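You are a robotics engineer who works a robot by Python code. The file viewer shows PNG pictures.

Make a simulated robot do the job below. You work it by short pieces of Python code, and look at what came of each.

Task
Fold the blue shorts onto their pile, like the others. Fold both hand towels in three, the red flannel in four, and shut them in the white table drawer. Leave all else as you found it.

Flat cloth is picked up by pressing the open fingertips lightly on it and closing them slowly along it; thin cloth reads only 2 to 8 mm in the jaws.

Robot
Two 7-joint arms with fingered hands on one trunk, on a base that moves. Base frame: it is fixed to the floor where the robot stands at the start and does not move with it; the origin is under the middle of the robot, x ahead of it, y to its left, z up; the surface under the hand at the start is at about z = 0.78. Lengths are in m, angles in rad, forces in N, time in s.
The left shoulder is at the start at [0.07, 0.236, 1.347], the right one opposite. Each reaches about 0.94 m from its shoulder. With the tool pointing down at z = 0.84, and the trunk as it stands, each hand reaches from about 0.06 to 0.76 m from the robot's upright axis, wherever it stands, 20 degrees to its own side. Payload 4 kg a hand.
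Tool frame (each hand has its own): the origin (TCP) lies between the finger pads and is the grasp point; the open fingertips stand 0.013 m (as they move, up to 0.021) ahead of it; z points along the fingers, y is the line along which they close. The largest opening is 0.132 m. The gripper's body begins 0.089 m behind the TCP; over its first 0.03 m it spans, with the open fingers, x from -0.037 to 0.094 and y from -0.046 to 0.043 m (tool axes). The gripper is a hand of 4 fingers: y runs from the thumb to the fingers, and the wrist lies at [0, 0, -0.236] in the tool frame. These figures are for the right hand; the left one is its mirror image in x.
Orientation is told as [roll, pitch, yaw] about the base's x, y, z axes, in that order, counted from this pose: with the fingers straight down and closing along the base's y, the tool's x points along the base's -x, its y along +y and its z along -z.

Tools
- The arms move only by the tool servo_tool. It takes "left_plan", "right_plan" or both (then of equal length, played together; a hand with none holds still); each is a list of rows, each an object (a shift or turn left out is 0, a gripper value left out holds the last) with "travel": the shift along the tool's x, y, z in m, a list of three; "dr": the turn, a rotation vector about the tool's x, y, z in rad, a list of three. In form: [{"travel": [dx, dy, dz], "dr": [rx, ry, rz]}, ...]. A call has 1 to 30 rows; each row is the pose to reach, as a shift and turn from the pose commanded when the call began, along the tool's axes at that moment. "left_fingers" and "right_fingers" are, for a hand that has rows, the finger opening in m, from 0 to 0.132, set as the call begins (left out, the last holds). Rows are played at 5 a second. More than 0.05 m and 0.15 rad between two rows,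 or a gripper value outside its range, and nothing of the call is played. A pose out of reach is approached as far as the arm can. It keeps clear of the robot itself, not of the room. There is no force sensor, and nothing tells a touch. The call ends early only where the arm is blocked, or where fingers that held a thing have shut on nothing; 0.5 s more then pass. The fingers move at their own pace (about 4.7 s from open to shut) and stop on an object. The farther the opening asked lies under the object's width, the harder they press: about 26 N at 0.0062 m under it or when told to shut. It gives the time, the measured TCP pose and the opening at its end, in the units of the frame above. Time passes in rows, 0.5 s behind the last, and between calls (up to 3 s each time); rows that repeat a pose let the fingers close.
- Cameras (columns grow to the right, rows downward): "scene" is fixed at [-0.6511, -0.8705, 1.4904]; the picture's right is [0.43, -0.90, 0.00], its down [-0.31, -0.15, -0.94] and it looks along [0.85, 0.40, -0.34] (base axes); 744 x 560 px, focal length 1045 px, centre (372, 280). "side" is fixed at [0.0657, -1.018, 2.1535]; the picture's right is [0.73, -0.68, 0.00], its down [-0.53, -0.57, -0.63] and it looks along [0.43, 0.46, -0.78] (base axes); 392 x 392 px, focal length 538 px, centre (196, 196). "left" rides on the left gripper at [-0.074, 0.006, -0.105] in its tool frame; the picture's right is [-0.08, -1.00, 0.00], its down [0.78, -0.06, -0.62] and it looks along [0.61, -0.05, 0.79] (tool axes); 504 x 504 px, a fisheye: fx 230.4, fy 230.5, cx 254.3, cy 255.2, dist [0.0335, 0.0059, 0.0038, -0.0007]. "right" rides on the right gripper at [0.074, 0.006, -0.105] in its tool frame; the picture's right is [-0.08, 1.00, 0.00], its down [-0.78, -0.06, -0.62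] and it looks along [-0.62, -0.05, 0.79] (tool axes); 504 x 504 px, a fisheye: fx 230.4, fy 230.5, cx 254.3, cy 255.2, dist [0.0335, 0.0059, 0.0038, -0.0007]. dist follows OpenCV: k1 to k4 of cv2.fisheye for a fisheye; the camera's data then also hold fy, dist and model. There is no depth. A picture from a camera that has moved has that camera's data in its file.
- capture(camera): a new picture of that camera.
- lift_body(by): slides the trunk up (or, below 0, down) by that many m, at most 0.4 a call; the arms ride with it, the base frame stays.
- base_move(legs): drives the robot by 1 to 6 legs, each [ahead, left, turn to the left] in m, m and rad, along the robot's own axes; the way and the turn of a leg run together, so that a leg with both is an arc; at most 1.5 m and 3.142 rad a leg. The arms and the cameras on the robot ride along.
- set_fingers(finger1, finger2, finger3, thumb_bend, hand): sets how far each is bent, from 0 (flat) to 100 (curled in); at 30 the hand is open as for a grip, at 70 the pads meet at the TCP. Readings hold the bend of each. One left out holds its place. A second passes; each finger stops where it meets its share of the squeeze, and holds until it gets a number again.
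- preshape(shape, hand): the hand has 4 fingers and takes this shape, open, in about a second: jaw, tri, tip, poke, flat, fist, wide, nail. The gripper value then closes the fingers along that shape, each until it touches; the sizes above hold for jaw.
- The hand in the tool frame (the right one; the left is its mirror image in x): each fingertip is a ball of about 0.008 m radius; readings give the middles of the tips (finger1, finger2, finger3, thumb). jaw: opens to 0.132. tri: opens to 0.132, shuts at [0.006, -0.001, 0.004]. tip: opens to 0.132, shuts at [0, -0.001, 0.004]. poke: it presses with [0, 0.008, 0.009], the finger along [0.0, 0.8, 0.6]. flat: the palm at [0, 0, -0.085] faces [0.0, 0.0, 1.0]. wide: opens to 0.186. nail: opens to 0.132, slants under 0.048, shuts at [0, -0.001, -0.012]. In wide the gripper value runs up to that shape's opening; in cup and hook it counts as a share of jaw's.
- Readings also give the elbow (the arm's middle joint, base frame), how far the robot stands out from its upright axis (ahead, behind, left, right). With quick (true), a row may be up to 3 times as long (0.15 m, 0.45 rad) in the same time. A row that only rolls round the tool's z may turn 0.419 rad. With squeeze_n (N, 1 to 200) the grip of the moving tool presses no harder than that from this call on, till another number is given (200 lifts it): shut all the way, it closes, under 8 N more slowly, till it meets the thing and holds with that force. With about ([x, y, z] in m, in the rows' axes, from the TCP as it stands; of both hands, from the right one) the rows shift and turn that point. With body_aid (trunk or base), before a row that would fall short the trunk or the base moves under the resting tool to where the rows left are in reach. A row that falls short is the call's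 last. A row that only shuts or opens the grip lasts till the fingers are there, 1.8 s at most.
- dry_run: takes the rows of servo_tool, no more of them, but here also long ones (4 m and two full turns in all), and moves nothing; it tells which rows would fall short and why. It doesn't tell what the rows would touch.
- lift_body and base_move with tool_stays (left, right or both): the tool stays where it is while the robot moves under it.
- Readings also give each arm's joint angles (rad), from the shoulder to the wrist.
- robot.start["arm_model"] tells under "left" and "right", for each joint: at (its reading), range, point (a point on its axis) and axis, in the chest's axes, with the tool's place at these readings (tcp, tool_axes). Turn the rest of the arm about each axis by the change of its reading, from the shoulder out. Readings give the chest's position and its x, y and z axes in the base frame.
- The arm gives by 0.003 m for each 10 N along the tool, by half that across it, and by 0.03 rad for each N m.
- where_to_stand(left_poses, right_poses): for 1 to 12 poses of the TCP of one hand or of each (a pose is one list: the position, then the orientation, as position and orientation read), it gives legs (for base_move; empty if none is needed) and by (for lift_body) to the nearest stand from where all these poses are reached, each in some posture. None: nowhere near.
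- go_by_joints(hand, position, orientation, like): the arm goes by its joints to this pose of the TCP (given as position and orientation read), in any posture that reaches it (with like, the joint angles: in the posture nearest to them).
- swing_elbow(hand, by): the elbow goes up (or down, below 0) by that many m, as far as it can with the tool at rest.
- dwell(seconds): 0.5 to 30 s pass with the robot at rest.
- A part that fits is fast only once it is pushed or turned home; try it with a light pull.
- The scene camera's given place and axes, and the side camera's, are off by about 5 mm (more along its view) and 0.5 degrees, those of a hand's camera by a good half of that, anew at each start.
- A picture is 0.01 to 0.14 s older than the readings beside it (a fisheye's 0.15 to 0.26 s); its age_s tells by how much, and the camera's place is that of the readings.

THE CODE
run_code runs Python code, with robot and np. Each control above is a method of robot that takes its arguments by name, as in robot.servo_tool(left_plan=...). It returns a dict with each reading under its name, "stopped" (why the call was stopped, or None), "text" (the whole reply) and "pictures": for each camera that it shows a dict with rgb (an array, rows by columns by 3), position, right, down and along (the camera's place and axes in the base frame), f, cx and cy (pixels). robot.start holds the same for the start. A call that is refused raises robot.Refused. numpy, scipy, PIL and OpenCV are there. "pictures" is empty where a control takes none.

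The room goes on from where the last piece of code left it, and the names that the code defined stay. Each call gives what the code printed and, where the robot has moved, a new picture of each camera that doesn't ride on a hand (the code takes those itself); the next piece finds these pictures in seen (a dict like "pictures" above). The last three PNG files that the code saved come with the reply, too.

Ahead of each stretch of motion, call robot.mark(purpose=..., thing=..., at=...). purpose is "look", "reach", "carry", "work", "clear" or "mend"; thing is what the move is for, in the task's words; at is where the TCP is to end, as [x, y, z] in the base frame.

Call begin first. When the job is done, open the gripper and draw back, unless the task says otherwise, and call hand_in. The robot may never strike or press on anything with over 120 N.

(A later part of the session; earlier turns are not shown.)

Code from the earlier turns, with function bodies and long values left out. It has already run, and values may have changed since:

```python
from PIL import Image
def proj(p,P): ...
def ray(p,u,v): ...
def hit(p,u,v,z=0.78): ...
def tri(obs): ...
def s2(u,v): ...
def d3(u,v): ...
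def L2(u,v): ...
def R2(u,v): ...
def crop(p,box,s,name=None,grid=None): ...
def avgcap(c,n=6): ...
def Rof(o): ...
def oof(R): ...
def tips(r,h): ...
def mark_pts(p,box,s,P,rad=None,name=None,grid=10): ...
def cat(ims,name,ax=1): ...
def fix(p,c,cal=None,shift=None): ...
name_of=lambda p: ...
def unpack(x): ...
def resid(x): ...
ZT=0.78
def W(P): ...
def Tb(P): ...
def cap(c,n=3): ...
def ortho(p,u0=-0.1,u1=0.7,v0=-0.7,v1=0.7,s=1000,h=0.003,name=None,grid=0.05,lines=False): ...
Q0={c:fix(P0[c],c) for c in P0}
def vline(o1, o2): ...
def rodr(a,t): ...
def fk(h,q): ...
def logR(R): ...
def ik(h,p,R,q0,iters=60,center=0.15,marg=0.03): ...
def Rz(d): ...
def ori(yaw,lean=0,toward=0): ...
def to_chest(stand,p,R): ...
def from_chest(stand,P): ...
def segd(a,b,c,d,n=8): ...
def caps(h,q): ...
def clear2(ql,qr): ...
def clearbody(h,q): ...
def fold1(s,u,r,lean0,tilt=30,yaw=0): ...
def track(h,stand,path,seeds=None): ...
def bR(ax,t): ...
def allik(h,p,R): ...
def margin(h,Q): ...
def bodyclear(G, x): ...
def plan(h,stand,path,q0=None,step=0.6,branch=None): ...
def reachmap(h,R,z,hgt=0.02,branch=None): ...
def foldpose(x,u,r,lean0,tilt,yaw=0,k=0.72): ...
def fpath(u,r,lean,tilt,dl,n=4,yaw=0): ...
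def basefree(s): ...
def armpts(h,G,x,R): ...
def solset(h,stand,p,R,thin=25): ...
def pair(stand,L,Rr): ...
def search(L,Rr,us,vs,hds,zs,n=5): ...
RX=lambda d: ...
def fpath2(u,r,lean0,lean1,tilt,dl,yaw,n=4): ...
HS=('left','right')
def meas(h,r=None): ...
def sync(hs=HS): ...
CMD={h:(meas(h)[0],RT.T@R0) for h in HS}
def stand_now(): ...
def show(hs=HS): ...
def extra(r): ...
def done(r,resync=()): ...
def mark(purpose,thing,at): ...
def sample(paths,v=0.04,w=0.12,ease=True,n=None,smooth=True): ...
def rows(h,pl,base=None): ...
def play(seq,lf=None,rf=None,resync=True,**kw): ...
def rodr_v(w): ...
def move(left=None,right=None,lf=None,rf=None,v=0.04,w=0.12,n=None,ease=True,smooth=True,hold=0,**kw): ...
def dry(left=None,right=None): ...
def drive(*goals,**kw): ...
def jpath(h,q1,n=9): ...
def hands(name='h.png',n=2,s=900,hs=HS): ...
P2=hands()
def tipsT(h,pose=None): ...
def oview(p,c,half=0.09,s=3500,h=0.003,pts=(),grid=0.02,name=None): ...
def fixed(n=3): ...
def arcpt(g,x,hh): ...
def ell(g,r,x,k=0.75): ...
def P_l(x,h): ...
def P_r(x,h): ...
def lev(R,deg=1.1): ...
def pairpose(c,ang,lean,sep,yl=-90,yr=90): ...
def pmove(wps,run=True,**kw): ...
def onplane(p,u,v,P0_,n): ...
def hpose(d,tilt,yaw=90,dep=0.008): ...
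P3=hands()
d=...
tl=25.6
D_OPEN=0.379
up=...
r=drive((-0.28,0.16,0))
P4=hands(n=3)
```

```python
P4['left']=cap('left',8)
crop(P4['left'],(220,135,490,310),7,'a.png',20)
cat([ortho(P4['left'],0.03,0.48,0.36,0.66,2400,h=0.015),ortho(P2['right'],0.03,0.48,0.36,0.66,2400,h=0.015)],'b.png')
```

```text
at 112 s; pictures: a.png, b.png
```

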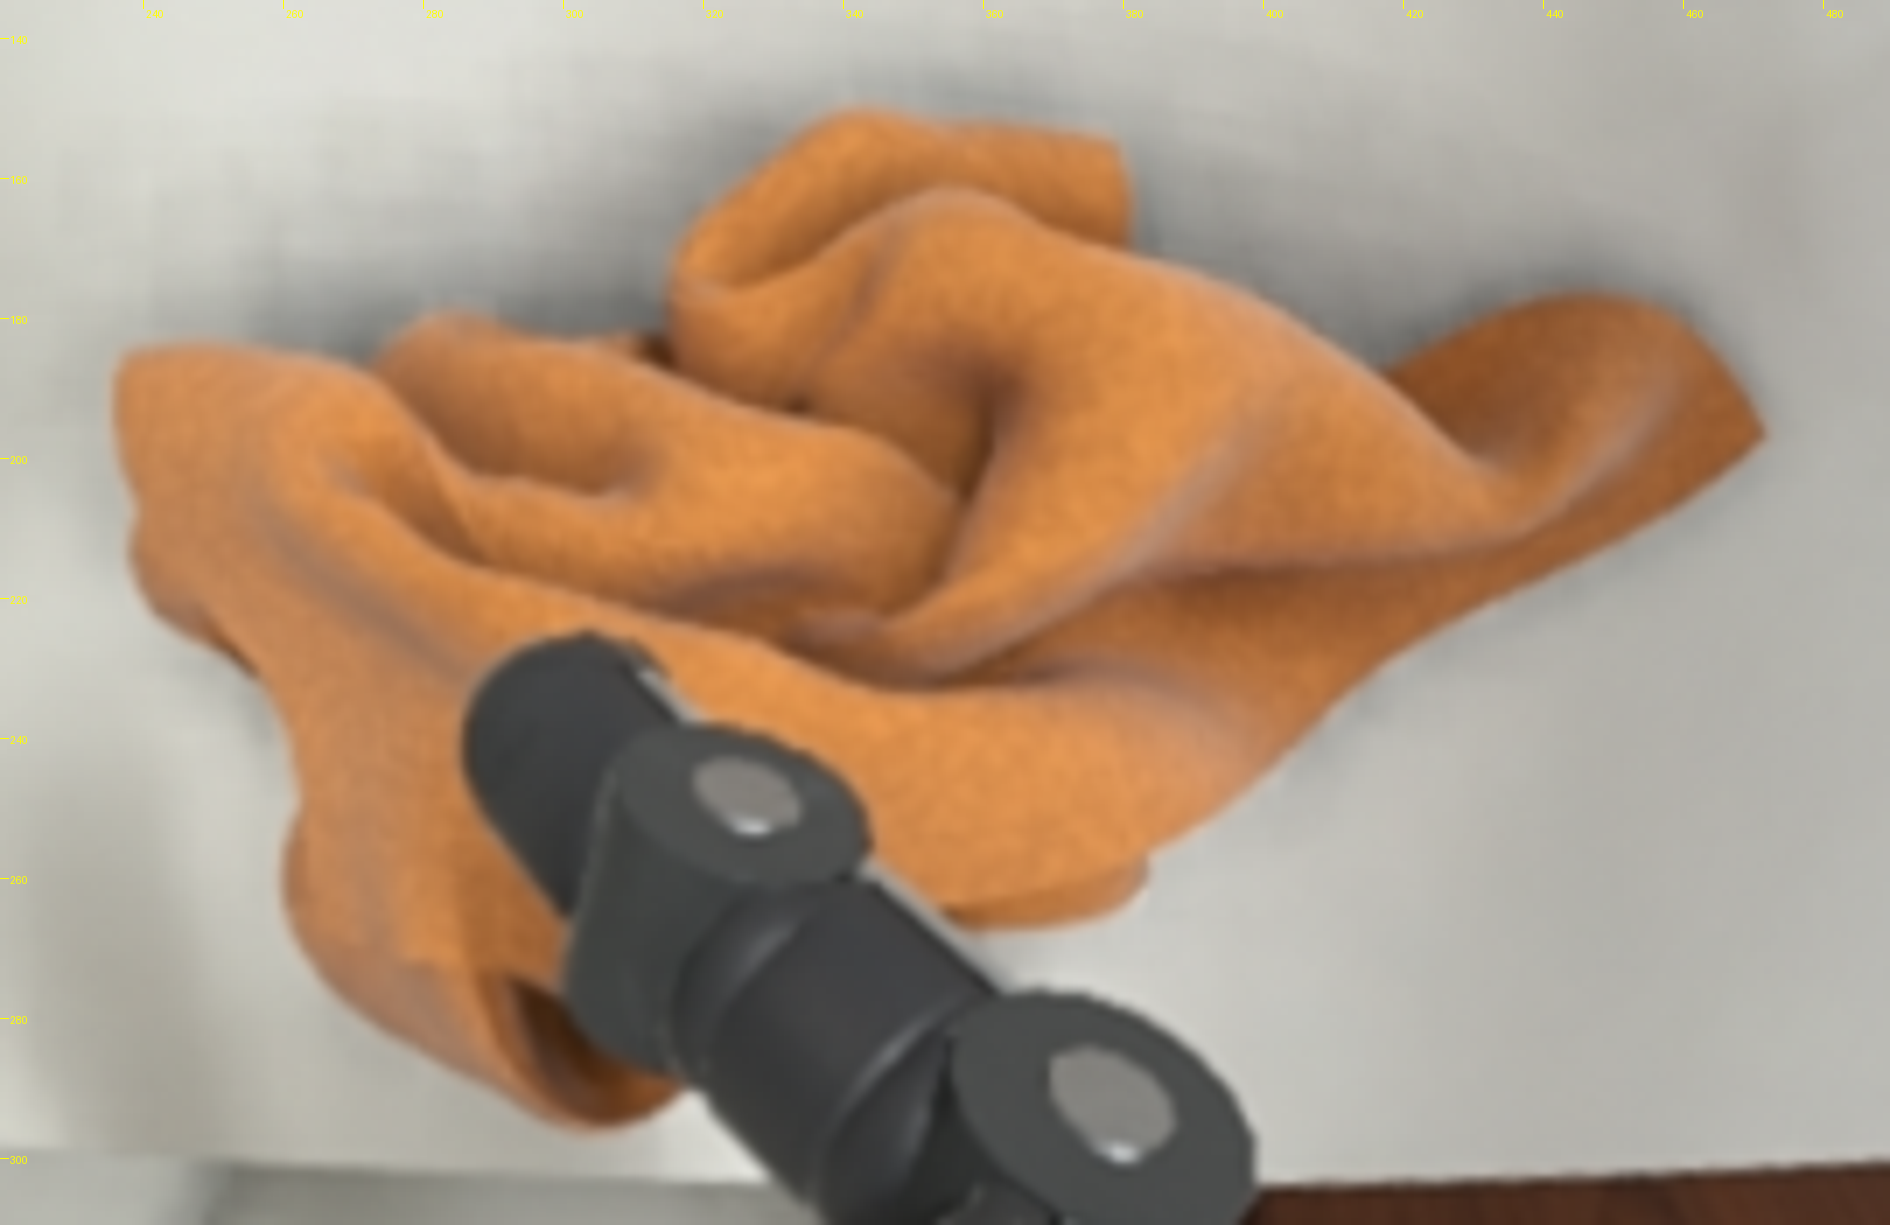

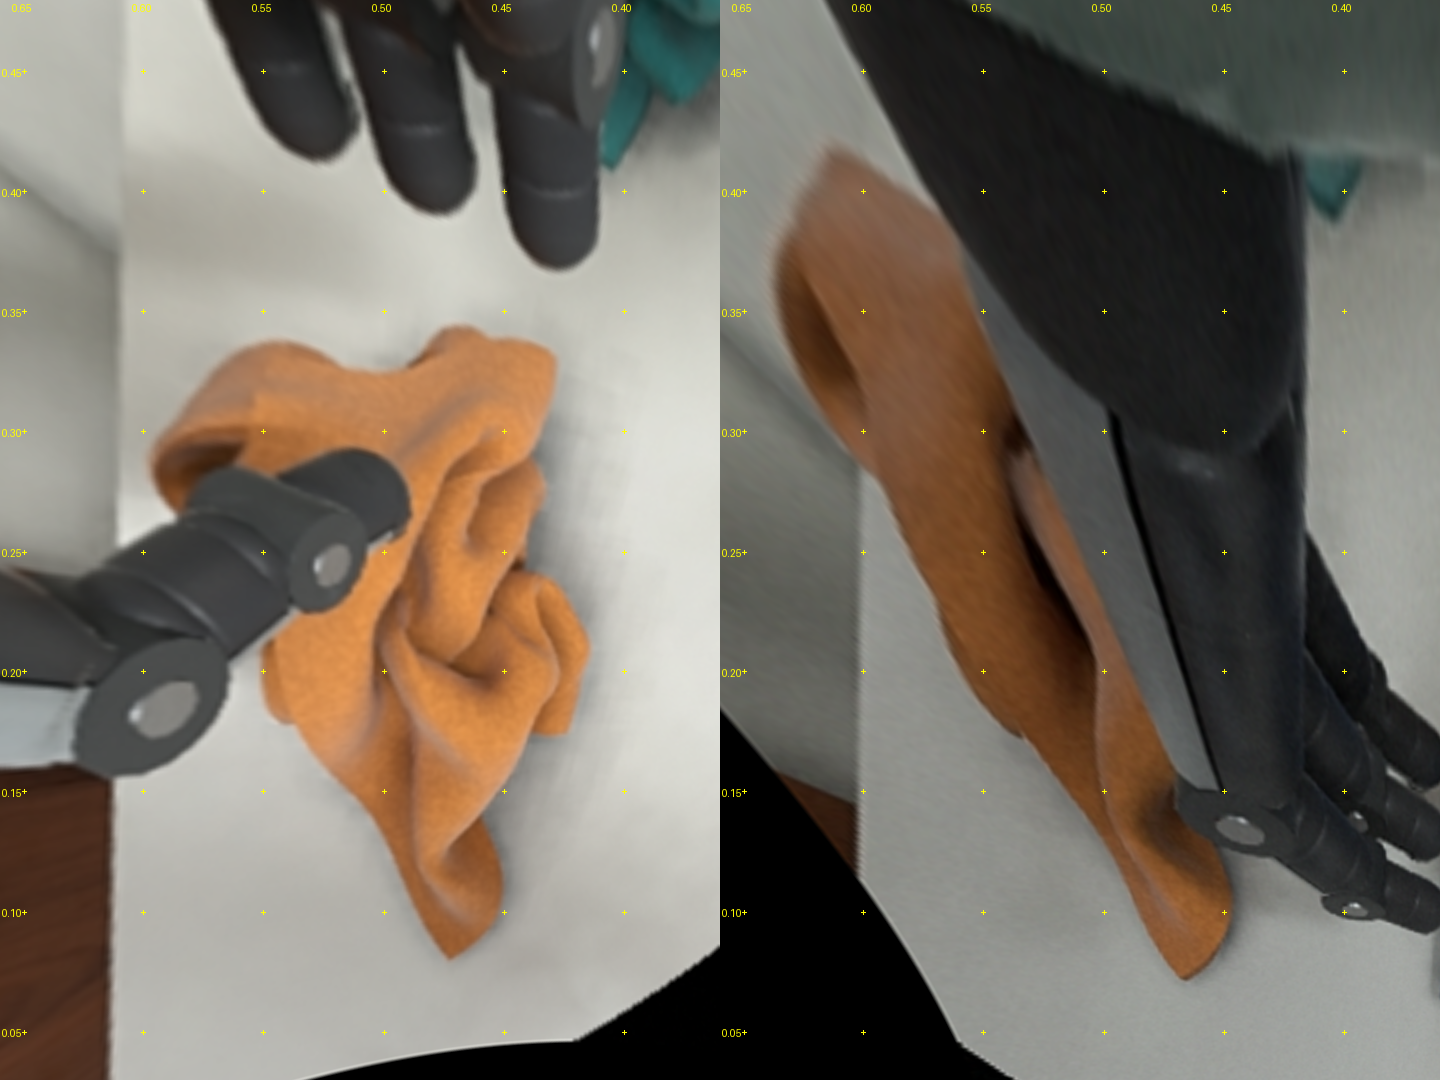

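```python
cat([crop(P2['right'],(385,145,465,260),8,None,10),crop(P3['right'] if False else Q0['side'],(0,135,50,180),16,None,10)],'a.png')
X,res=tri([(P4['left'],471.5,197),(P2['right'],424.5,160.5),(Q0['side'],9.3,168.3)]); print(Tb(X),res)
print(Tb(hit(Q0['side'],*(15.5,150),z=ZT+0.025)),Tb(hit(P4['left'],450,200,z=ZT+0.025)),Tb(hit(P4['left'],448,177,z=ZT+0.003)))
```

```text
[0.0769 0.4743 0.0074] [0.0015245962994371591, 0.0025249197614860964, 0.002866456461270683]
[0.1439 0.4986 0.025 ] [0.1084 0.4709 0.025 ] [0.1027 0.4547 0.003 ]
at 112 s; pictures: a.png
```

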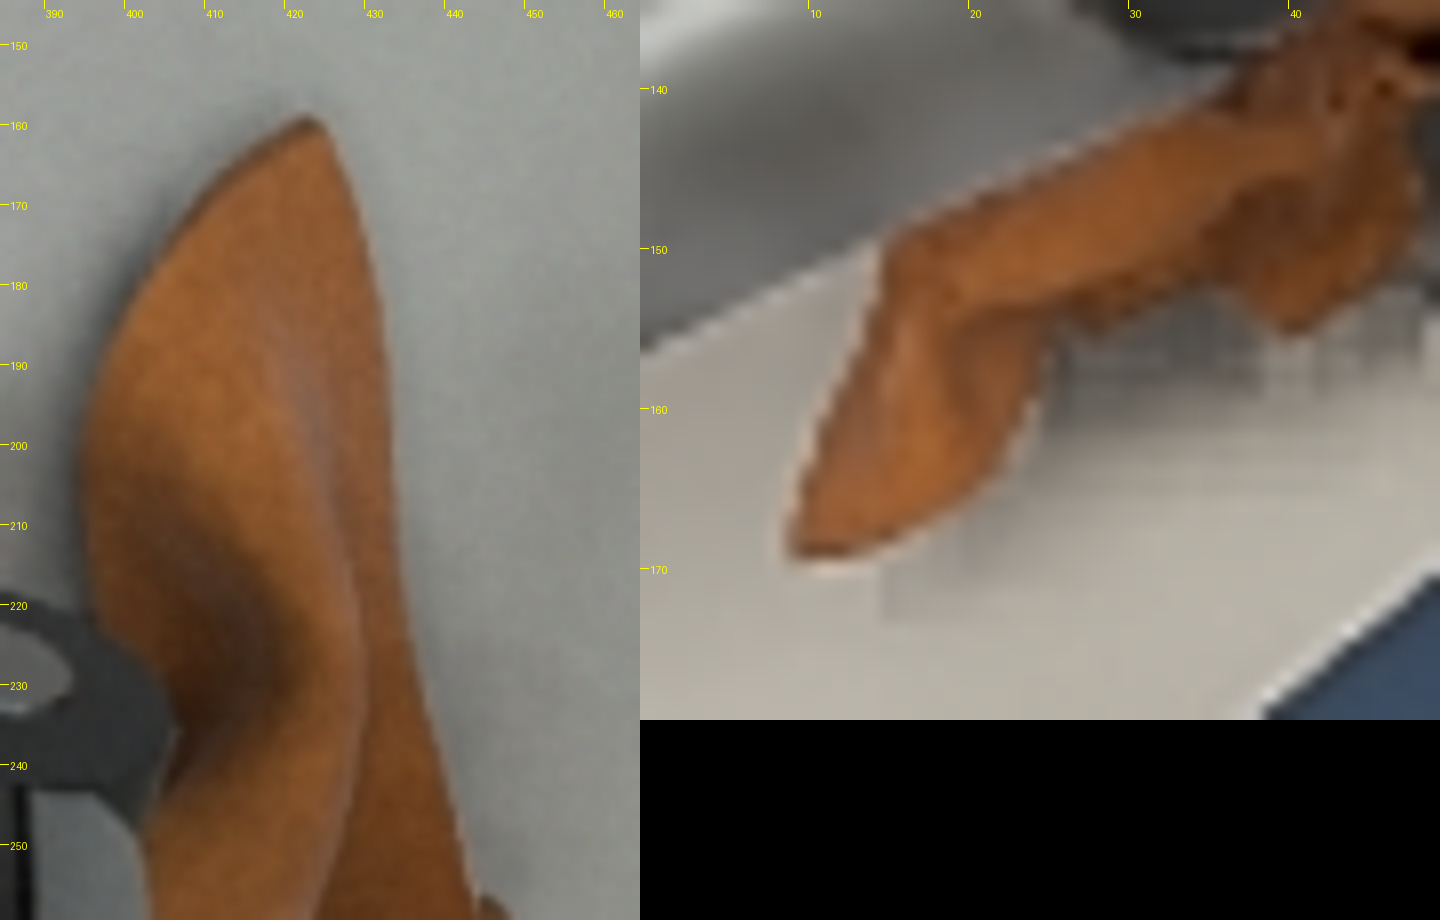

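```python
gL=np.array([0.104,0.472,0.0165]); oL=lev(ori(180),0.8)
L=[([0.15,0.46,0.115],ori(205,8,0)),(gL+[0,0,0.055],oL)]
r=dry(left=L+[(gL,oL)])
if 'every row is in reach' in r:
    mark('reach','orange hand towel',gL)
    r=move(left=L,lf=0.046,v=0.035); show(); P5={'left':cap('left',5)}
    cat([Image.fromarray(P5['left']['rgb']).resize((1008,1008),Image.LANCZOS),oview(P5['left'],gL,0.1,pts=tipsT('left',(gL,oL)),h=0.008)],'a.png')
```

```text
NOTE: every row is in reach | left fingertips at the last pose, as now bent (base frame): [[0.428, 0.279, 0.792], [0.45, 0.286, 0.792], [0.472, 0.292, 0.792], [0.434, 0.341, 0.793]]
NOTE: left joints allow a turn about the tool's z of: [3.84, -2.269]
left p [0.1041 0.4714 0.0711] err [ 0.     -0.0002 -0.0001] aerr 0.003 w 0.0461 q [ 0.96  1.1  -1.44  1.99 -1.26 -0.41  0.79] elb [-0.06  0.69  0.47]
right p [0.1685 0.0119 0.19  ] err [ 0.0005 -0.0002 -0.0002] aerr 0.002 w 0.0283 q [ 1.54  0.66 -1.77  2.11 -1.38 -0.27  1.45] elb [ 0.09 -0.26  0.56]
stand [-0.289  0.157  0.288  1.351] t 115.6
at 116 s; pictures: scene, side, a.png
```

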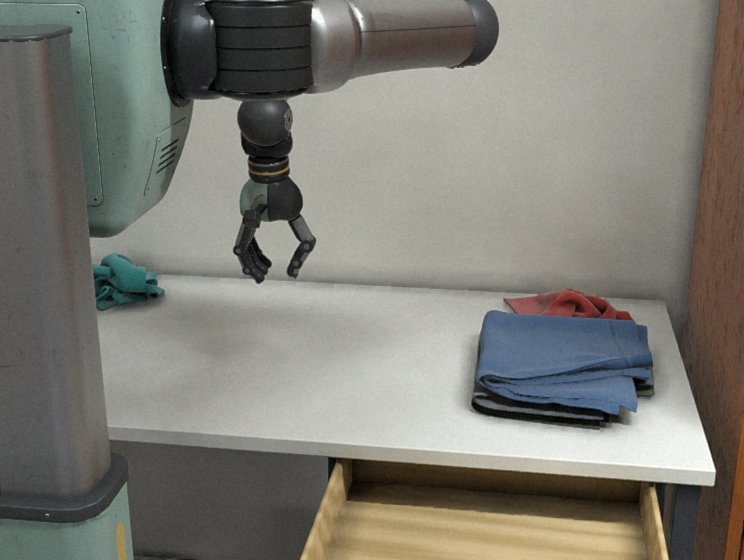

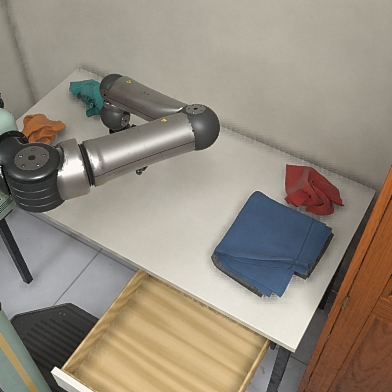

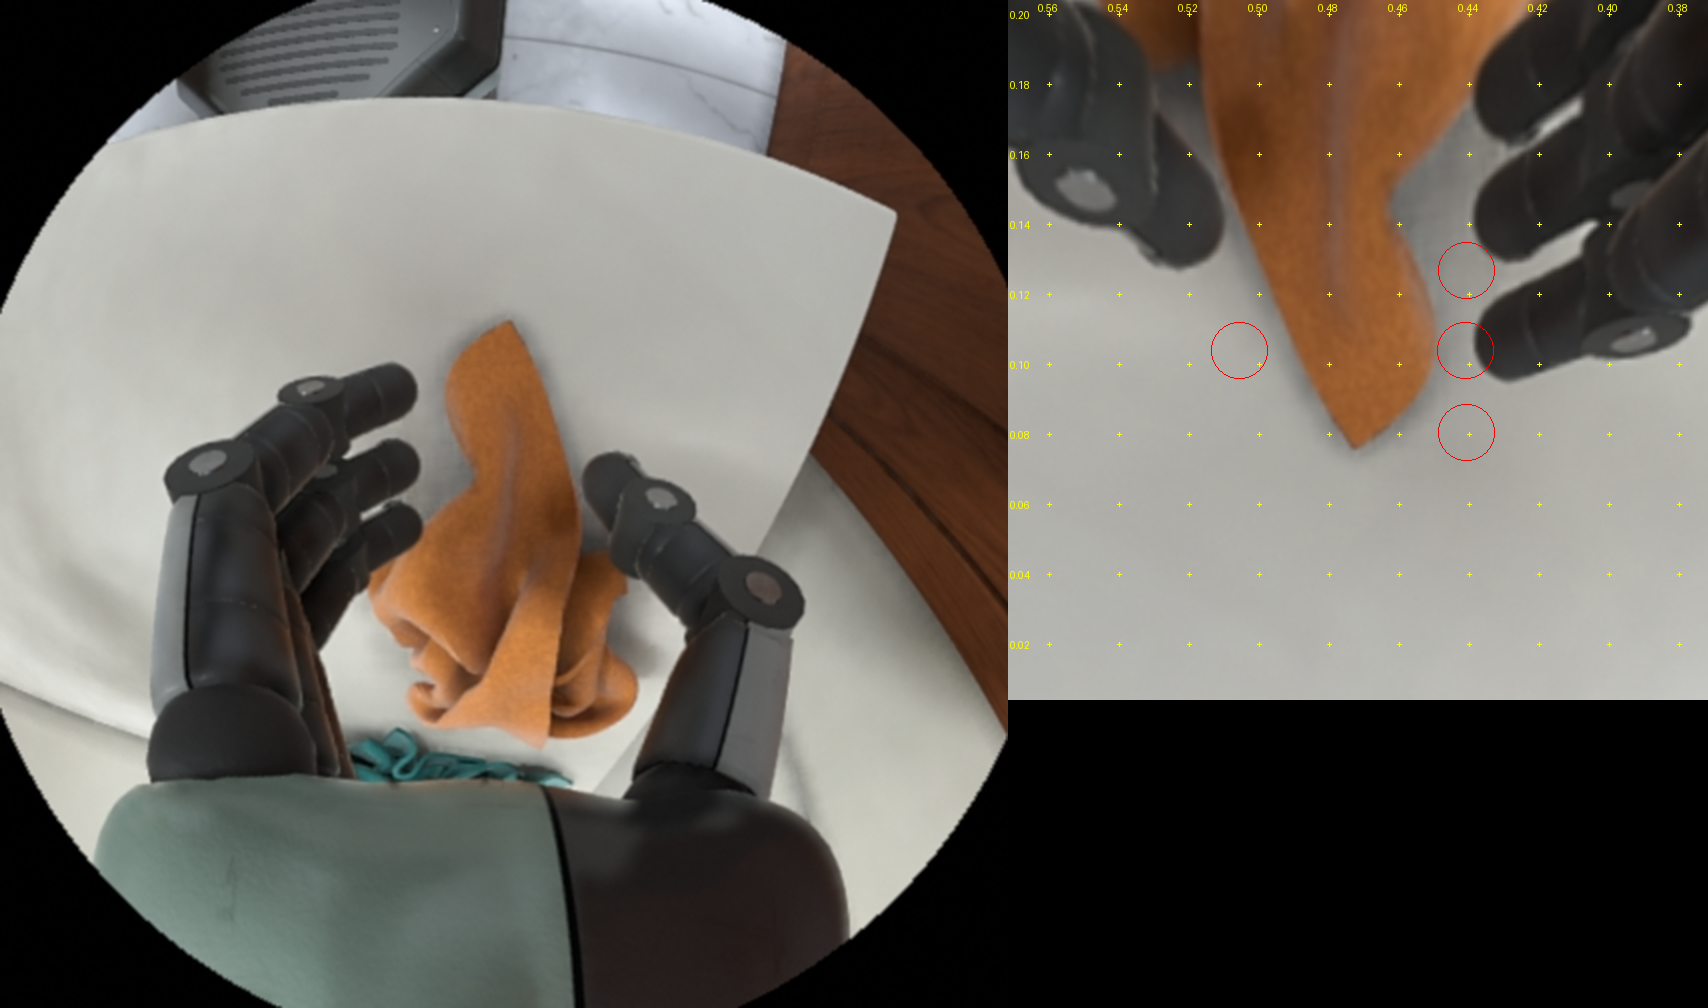

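```python
X,res=tri([(P4['left'],277,272),(P5['left'],271,373.5)]); print('corner 2',Tb(X),res)
gL=np.array([0.106,0.471,0.0158])
r=move(left=[(gL+[0,0,0.012],oL),(gL,oL)],v=0.015,resync=False); show(('left',))
r=move(left=[(gL,oL)],n=1,hold=6,lf=0,resync=False); show(('left',)); print(r['left_fingertips']); P3=hands()
```

```text
corner 2 [0.2865 0.5113 0.0697] [0.0018193951590055612, 0.0018193951590057395]
NOTE: left joints allow a turn about the tool's z of: [3.84, -2.443]
left p [0.1063 0.4714 0.0168] err [0.0003 0.0004 0.001 ] aerr 0.003 w 0.0463 q [ 0.87  1.04 -1.47  1.85 -1.13 -0.45  0.67] elb [-0.06  0.68  0.44]
stand [-0.289  0.157  0.288  1.351] t 117.1
NOTE: left joints allow a turn about the tool's z of: [3.84, -2.443]
left p [0.1065 0.4718 0.0174] err [0.0005 0.0008 0.0016] aerr 0.004 w 0.0 q [ 0.87  1.04 -1.47  1.85 -1.13 -0.45  0.67] elb [-0.06  0.68  0.44]
stand [-0.289  0.157  0.288  1.351] t 120.9
[[-0.023, -0.0122, -0.001], [-0.0002, 0.0086, 0.0063], [0.0223, -0.0071, 0.0009], [-0.0003, -0.0119, 0.0027]]
at 121 s; pictures: scene, side, h.png
```

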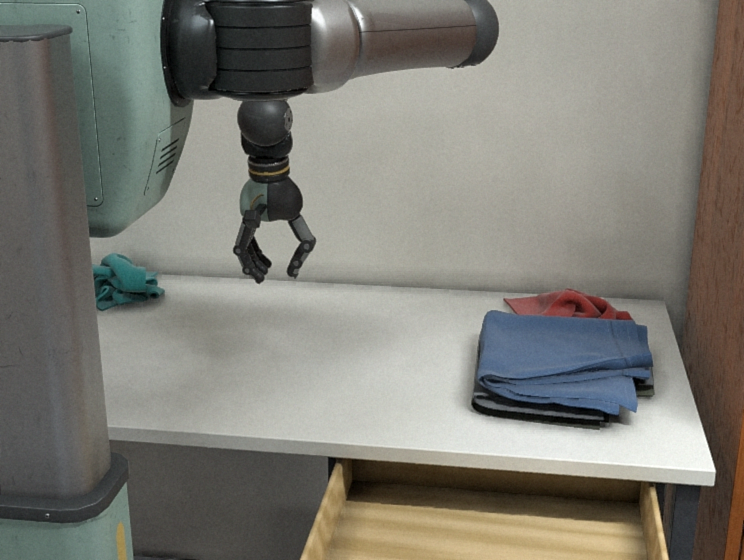

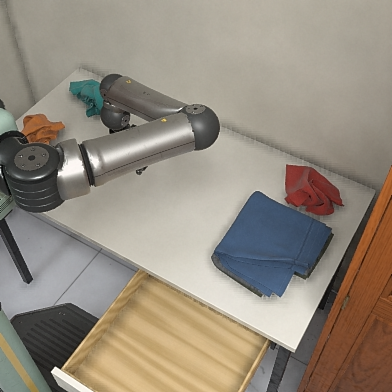

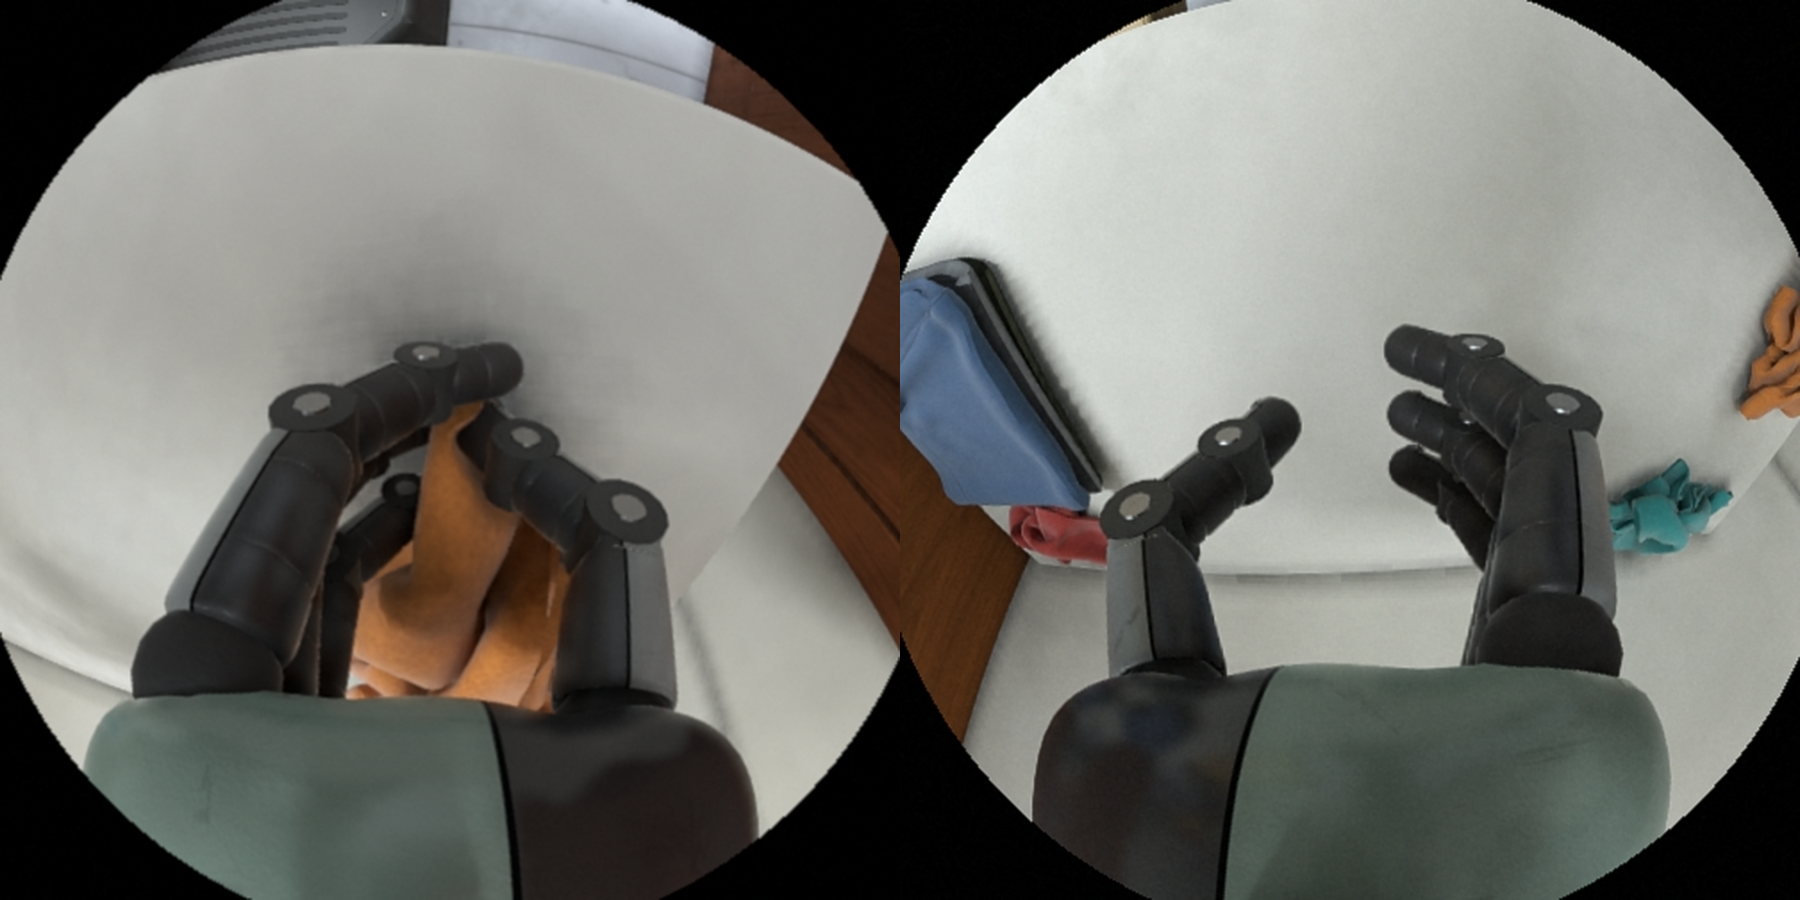

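```python
sync(('left',))
L=[([0.125,0.47,0.10],ori(175,3,0)),([0.19,0.43,0.30],ori(140,22,-5)),([0.26,0.29,0.50],ori(95,48,-15)),([0.29,0.17,0.585],ori(72,60,-18))]
Rr=[([0.165,0.0,0.19],ori(0,8,0)),([0.16,-0.03,0.2],ori(15,15,20)),([0.15,-0.07,0.23],ori(35,30,45)),([0.15,-0.08,0.25],ori(50,40,55))]
r=dry(left=L)
print(plan('left',stand_now(),L,step=1.2))
```

```text
NOTE: every row is in reach | left fingertips at the last pose, as now bent (base frame): [[0.714, 0.098, 1.373], [0.709, 0.075, 1.353], [0.712, 0.052, 1.368], [0.716, 0.075, 1.371]]
(0.18369280029418977, array([[ 1.6407,  0.9993, -2.2357,  2.0264, -0.9679, -0.2606,  0.85  ],
       [ 2.1787,  1.0397, -2.2237,  2.328 , -1.1189, -0.2086,  0.5   ],
       [ 2.2965,  0.806 , -1.829 ,  2.3296, -1.1719, -0.2523,  0.05  ],
       [ 2.4518,  0.4628, -1.8738,  2.1556, -1.0417, -0.3245, -0.15  ]]))
at 121 s; pictures: scene, side
```

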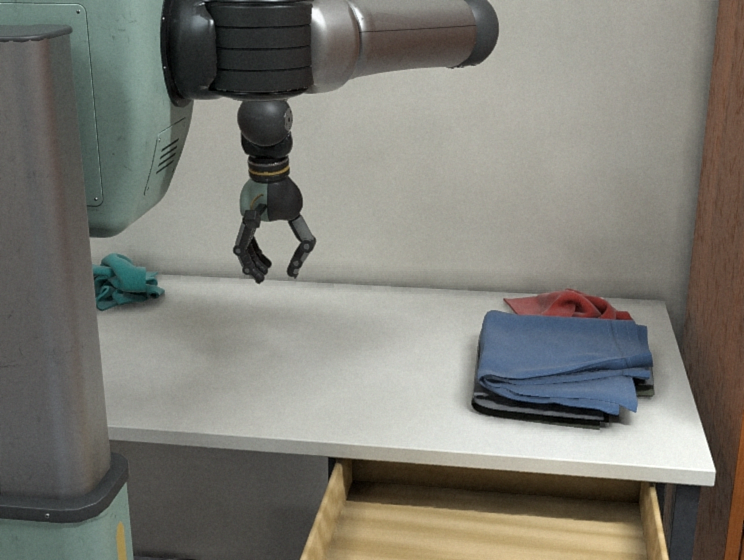

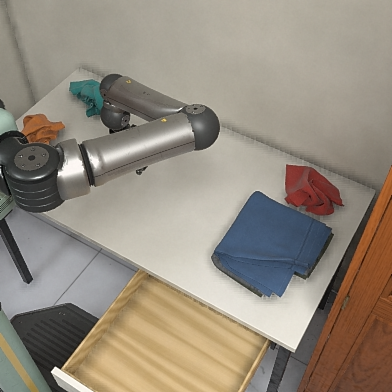

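```python
Rr=[([0.168,0.01,0.192],ori(5,10,15)),([0.17,0.0,0.21],ori(25,25,45)),([0.19,-0.02,0.25],ori(55,50,65)),([0.20,-0.03,0.27],ori(70,65,70))]
r=dry(left=L,right=Rr)
if 'every row is in reach' in r:
    mark('carry','orange hand towel',L[-1][0])
    r=move(left=L,right=Rr,rf=0.06,v=0.035); show(); P3=hands(n=1)
```

```text
NOTE: every row is in reach | left fingertips at the last pose, as now bent (base frame): [[0.714, 0.098, 1.373], [0.709, 0.075, 1.353], [0.712, 0.052, 1.368], [0.716, 0.075, 1.371]] | right fingertips at the last pose, as now bent (base frame): [[0.654, -0.147, 1.027], [0.655, -0.137, 1.047], [0.656, -0.127, 1.068], [0.701, -0.141, 1.048]]
NOTE: left joints allow a turn about the tool's z of: [2.967, -3.142] | right joints allow a turn about the tool's z of: [3.491, -2.443]
left p [0.2911 0.1684 0.583 ] err [ 0.0003 -0.0005 -0.0006] aerr 0.004 w 0.0 q [ 2.35  0.48 -1.74  2.17 -1.17 -0.35 -0.15] elb [0.02 0.53 0.79]
right p [ 0.199  -0.0315  0.2697] err [-0.0003 -0.0005 -0.0001] aerr 0.003 w 0.059 q [ 1.29  1.43 -1.81  2.05 -0.2   0.43 -0.56] elb [-0.13 -0.41  0.54]
stand [-0.289  0.157  0.288  1.351] t 126.8
at 127 s; pictures: scene, side, h.png
```

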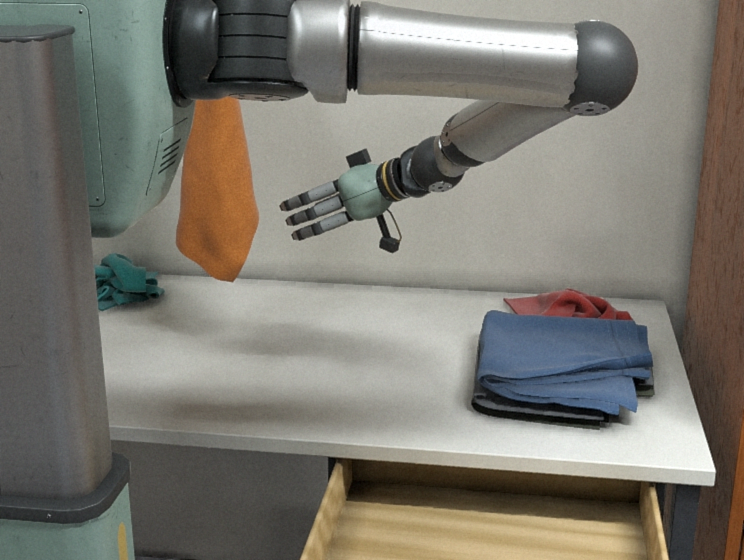

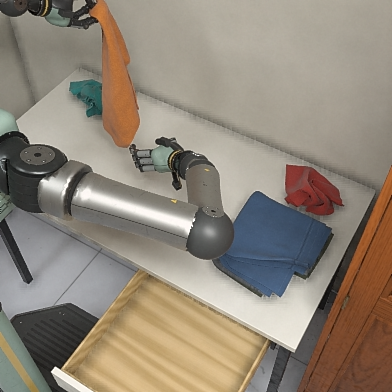

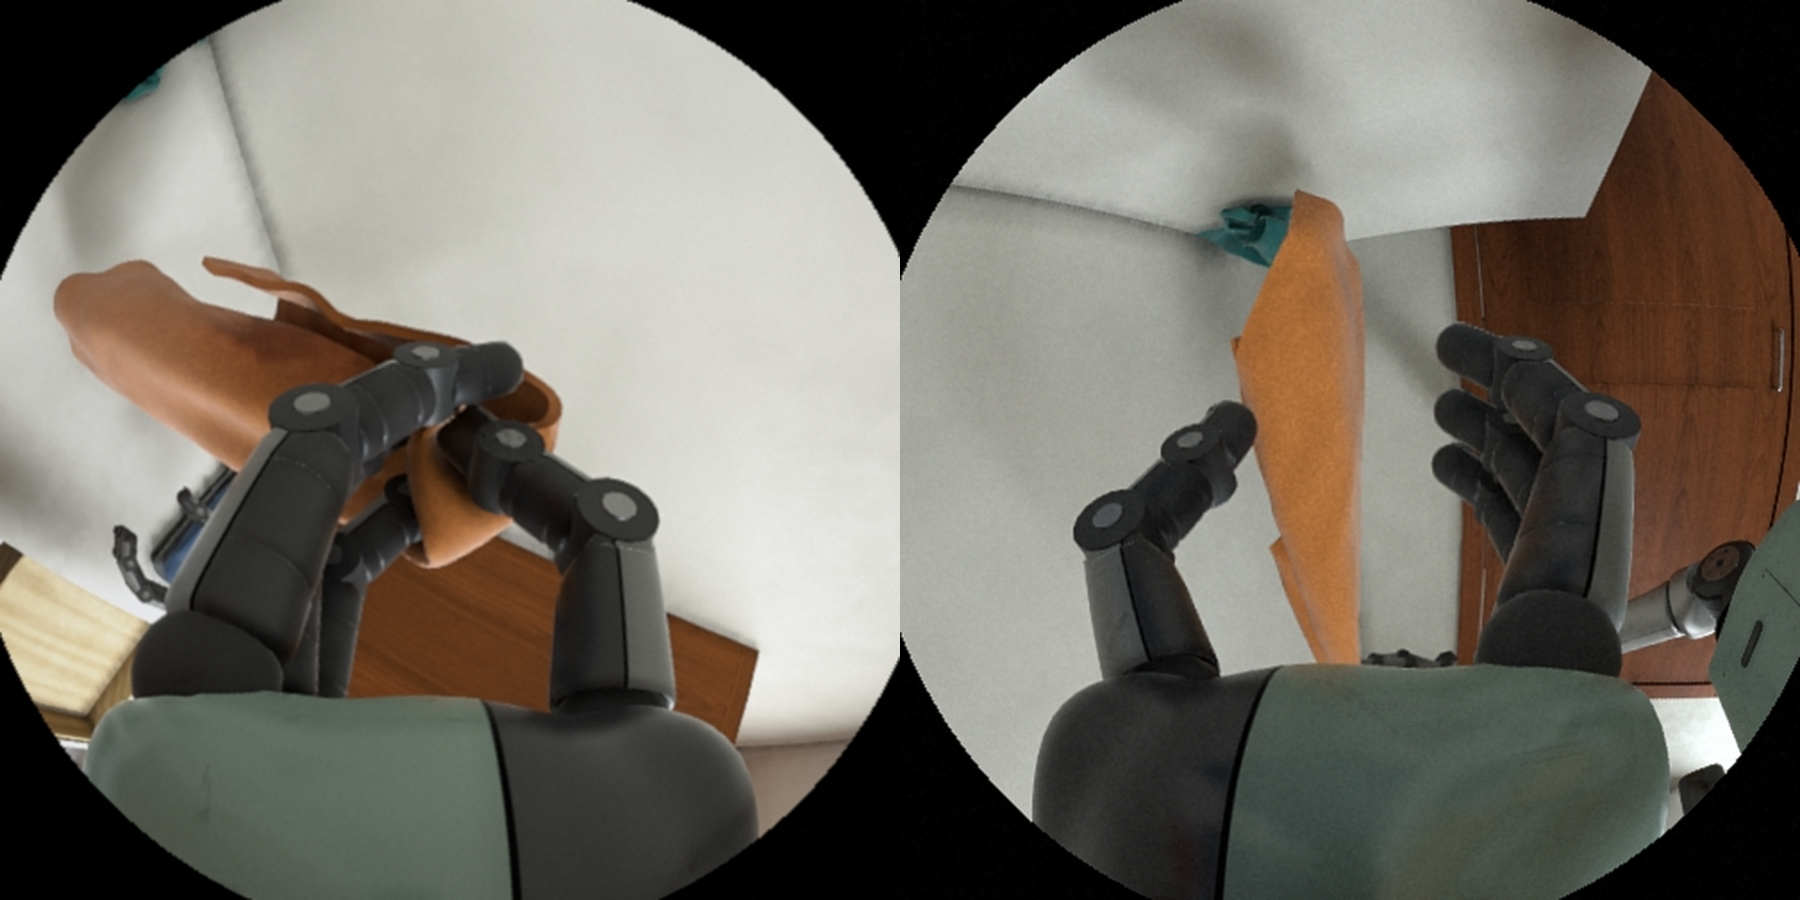

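```python
A={c:cap(c,1) for c in ('scene','side','left','right')}
A={c:cap(c,3) for c in ('scene','side','left','right')}
cat([crop(A['scene'],(160,80,290,300),4,None,20),crop(A['side'],(70,0,170,160),6,None,10)],'a.png')
cat([crop(A['left'],(10,120,330,340),3,None,20),crop(A['right'],(150,90,300,390),3,None,20)],'b.png')
```

```text
at 134 s; pictures: a.png, b.png
```

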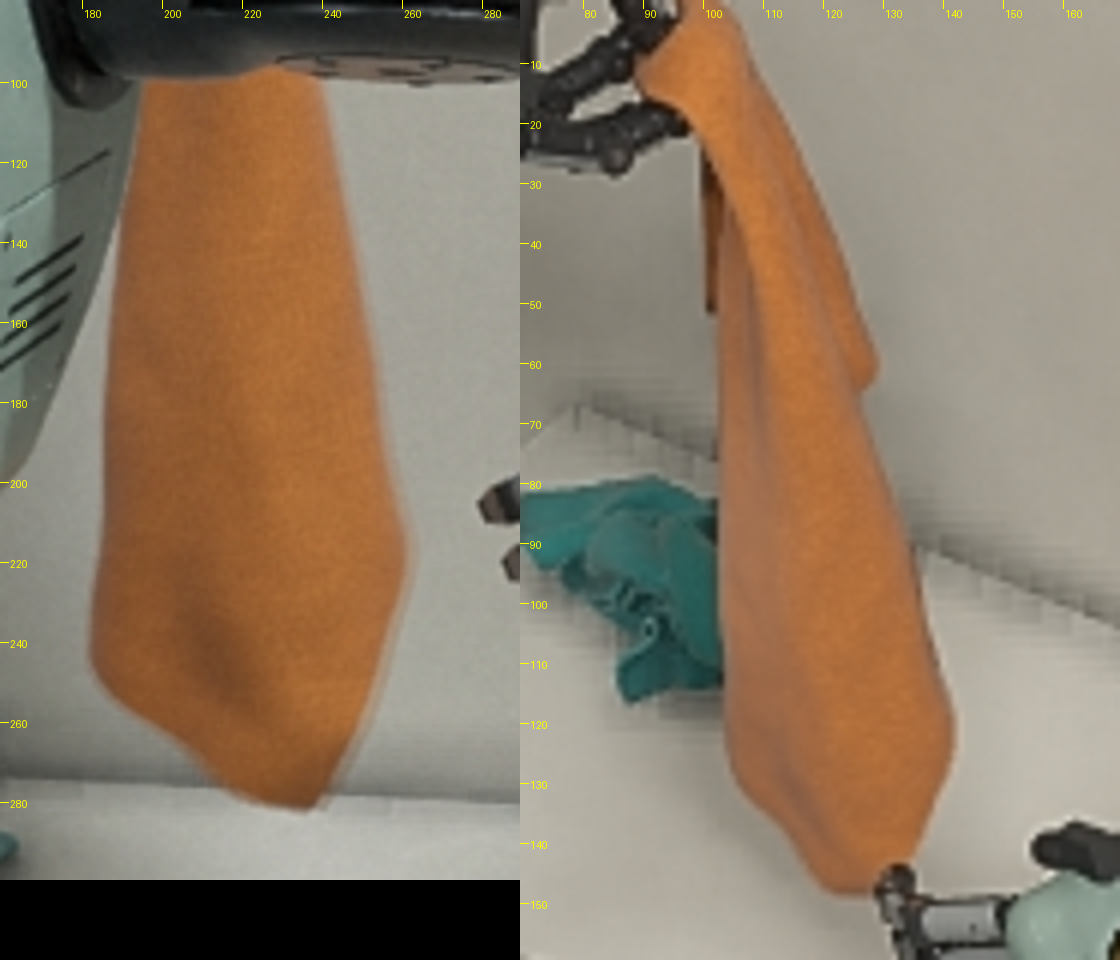

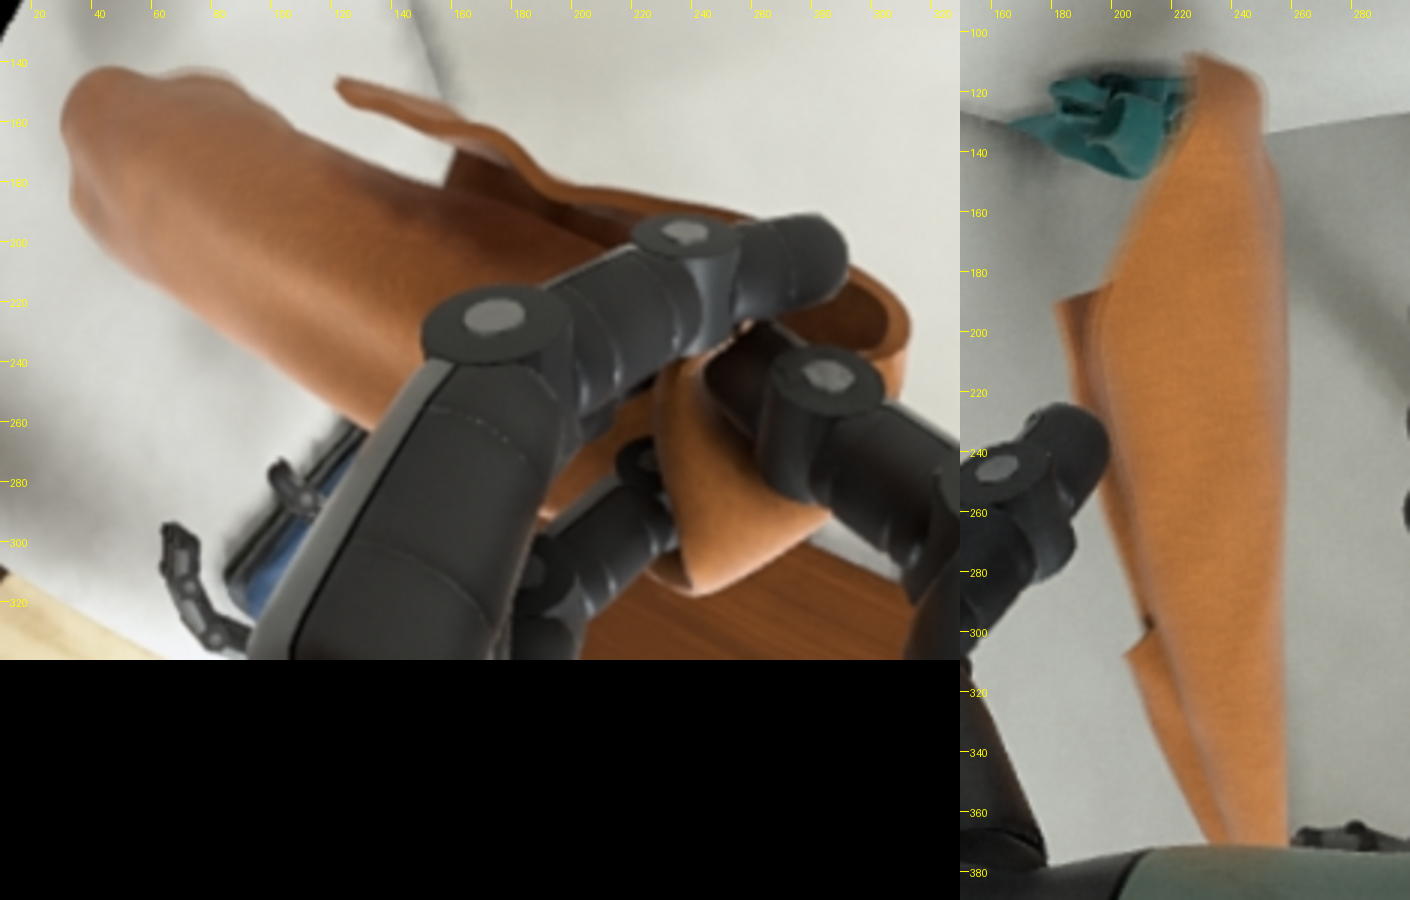

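```python
def T3(*o):
    X,res=tri([(A[c],u,v) for c,u,v in o]); return Tb(X).round(3),np.round(res,4)
import itertools
cands={'left':[(121.5,146),(162,168),(31,160),(190,291)],'right':[(181,190),(205,308),(228,107)],'side':[(101.5,51.5),(128,62),(124,148)]}
for a,b in itertools.combinations(cands,2):
    for p in cands[a]:
        for q in cands[b]:
            X,res=T3((a,)+p,(b,)+q)
            if res.max()<0.008: print(a,p,b,q,X,res,round(np.linalg.norm(X-meas('left')[0]),3))
print(T3(('scene',236,281),('right',228,107)),T3(('scene',261,215),('side',142,121)),T3(('scene',182,245),('side',104,127)))
```

```text
left (162, 168) right (205, 308) [0.365 0.136 0.416] [0.0007 0.0007] 0.185
left (121.5, 146) side (101.5, 51.5) [0.321 0.194 0.435] [0.0012 0.0012] 0.153
left (162, 168) side (128, 62) [0.365 0.132 0.401] [0.0066 0.0066] 0.2
right (205, 308) side (128, 62) [0.352 0.124 0.408] [0.0026 0.0026] 0.191
right (228, 107) side (124, 148) [0.284 0.127 0.113] [0.0023 0.0023] 0.472
(array([0.275, 0.106, 0.126]), array([0.0019, 0.0019])) (array([0.318, 0.071, 0.229]), array([0.0005, 0.0005])) (array([0.27 , 0.19 , 0.186]), array([0.0027, 0.0027]))
at 134 s; pictures: none, as the robot has not moved
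```

```python
L=[([0.285,0.16,0.58],ori(-5,65,-45)),([0.27,0.14,0.56],ori(-75,70,-75))]
print(L[-1][1]); r=dry(left=L)
if 'every row is in reach' in r:
    mark('work','orange hand towel',L[-1][0])
    r=move(left=L,w=0.1); show()
    A={c:cap(c,1) for c in ('scene','side','left','right')}
    cat([crop(A['scene'],(160,60,320,320),3,None,20),crop(A['side'],(70,0,190,170),5,None,10)],'a.png')
    cat([Image.fromarray(A[c]['rgb']).resize((900,900),Image.LANCZOS) for c in HS],'b.png')
```

```text
[[-0.0885  0.9659  0.2432]
 [ 0.3304  0.2588 -0.9077]
 [-0.9397  0.     -0.342 ]]
NOTE: every row is in reach | left fingertips at the last pose, as now bent (base frame): [[0.69, 0.029, 1.361], [0.71, 0.041, 1.336], [0.686, 0.043, 1.317], [0.693, 0.038, 1.339]]
NOTE: left joints allow a turn about the tool's z of: [0.175, -6.109]
left p [0.2706 0.1392 0.5593] err [ 0.0002 -0.0002 -0.0002] aerr 0.003 w 0.0 q [ 2.05  0.89 -1.89  2.01 -0.21  0.31 -2.94] elb [0.   0.65 0.68]
right p [ 0.1992 -0.0314  0.2697] err [-0.0001 -0.0003 -0.0001] aerr 0.003 w 0.059 q [ 1.29  1.43 -1.81  2.05 -0.2   0.43 -0.56] elb [-0.13 -0.41  0.54]
stand [-0.289  0.157  0.288  1.352] t 139.8
at 141 s; pictures: scene, side, a.png, b.png
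```

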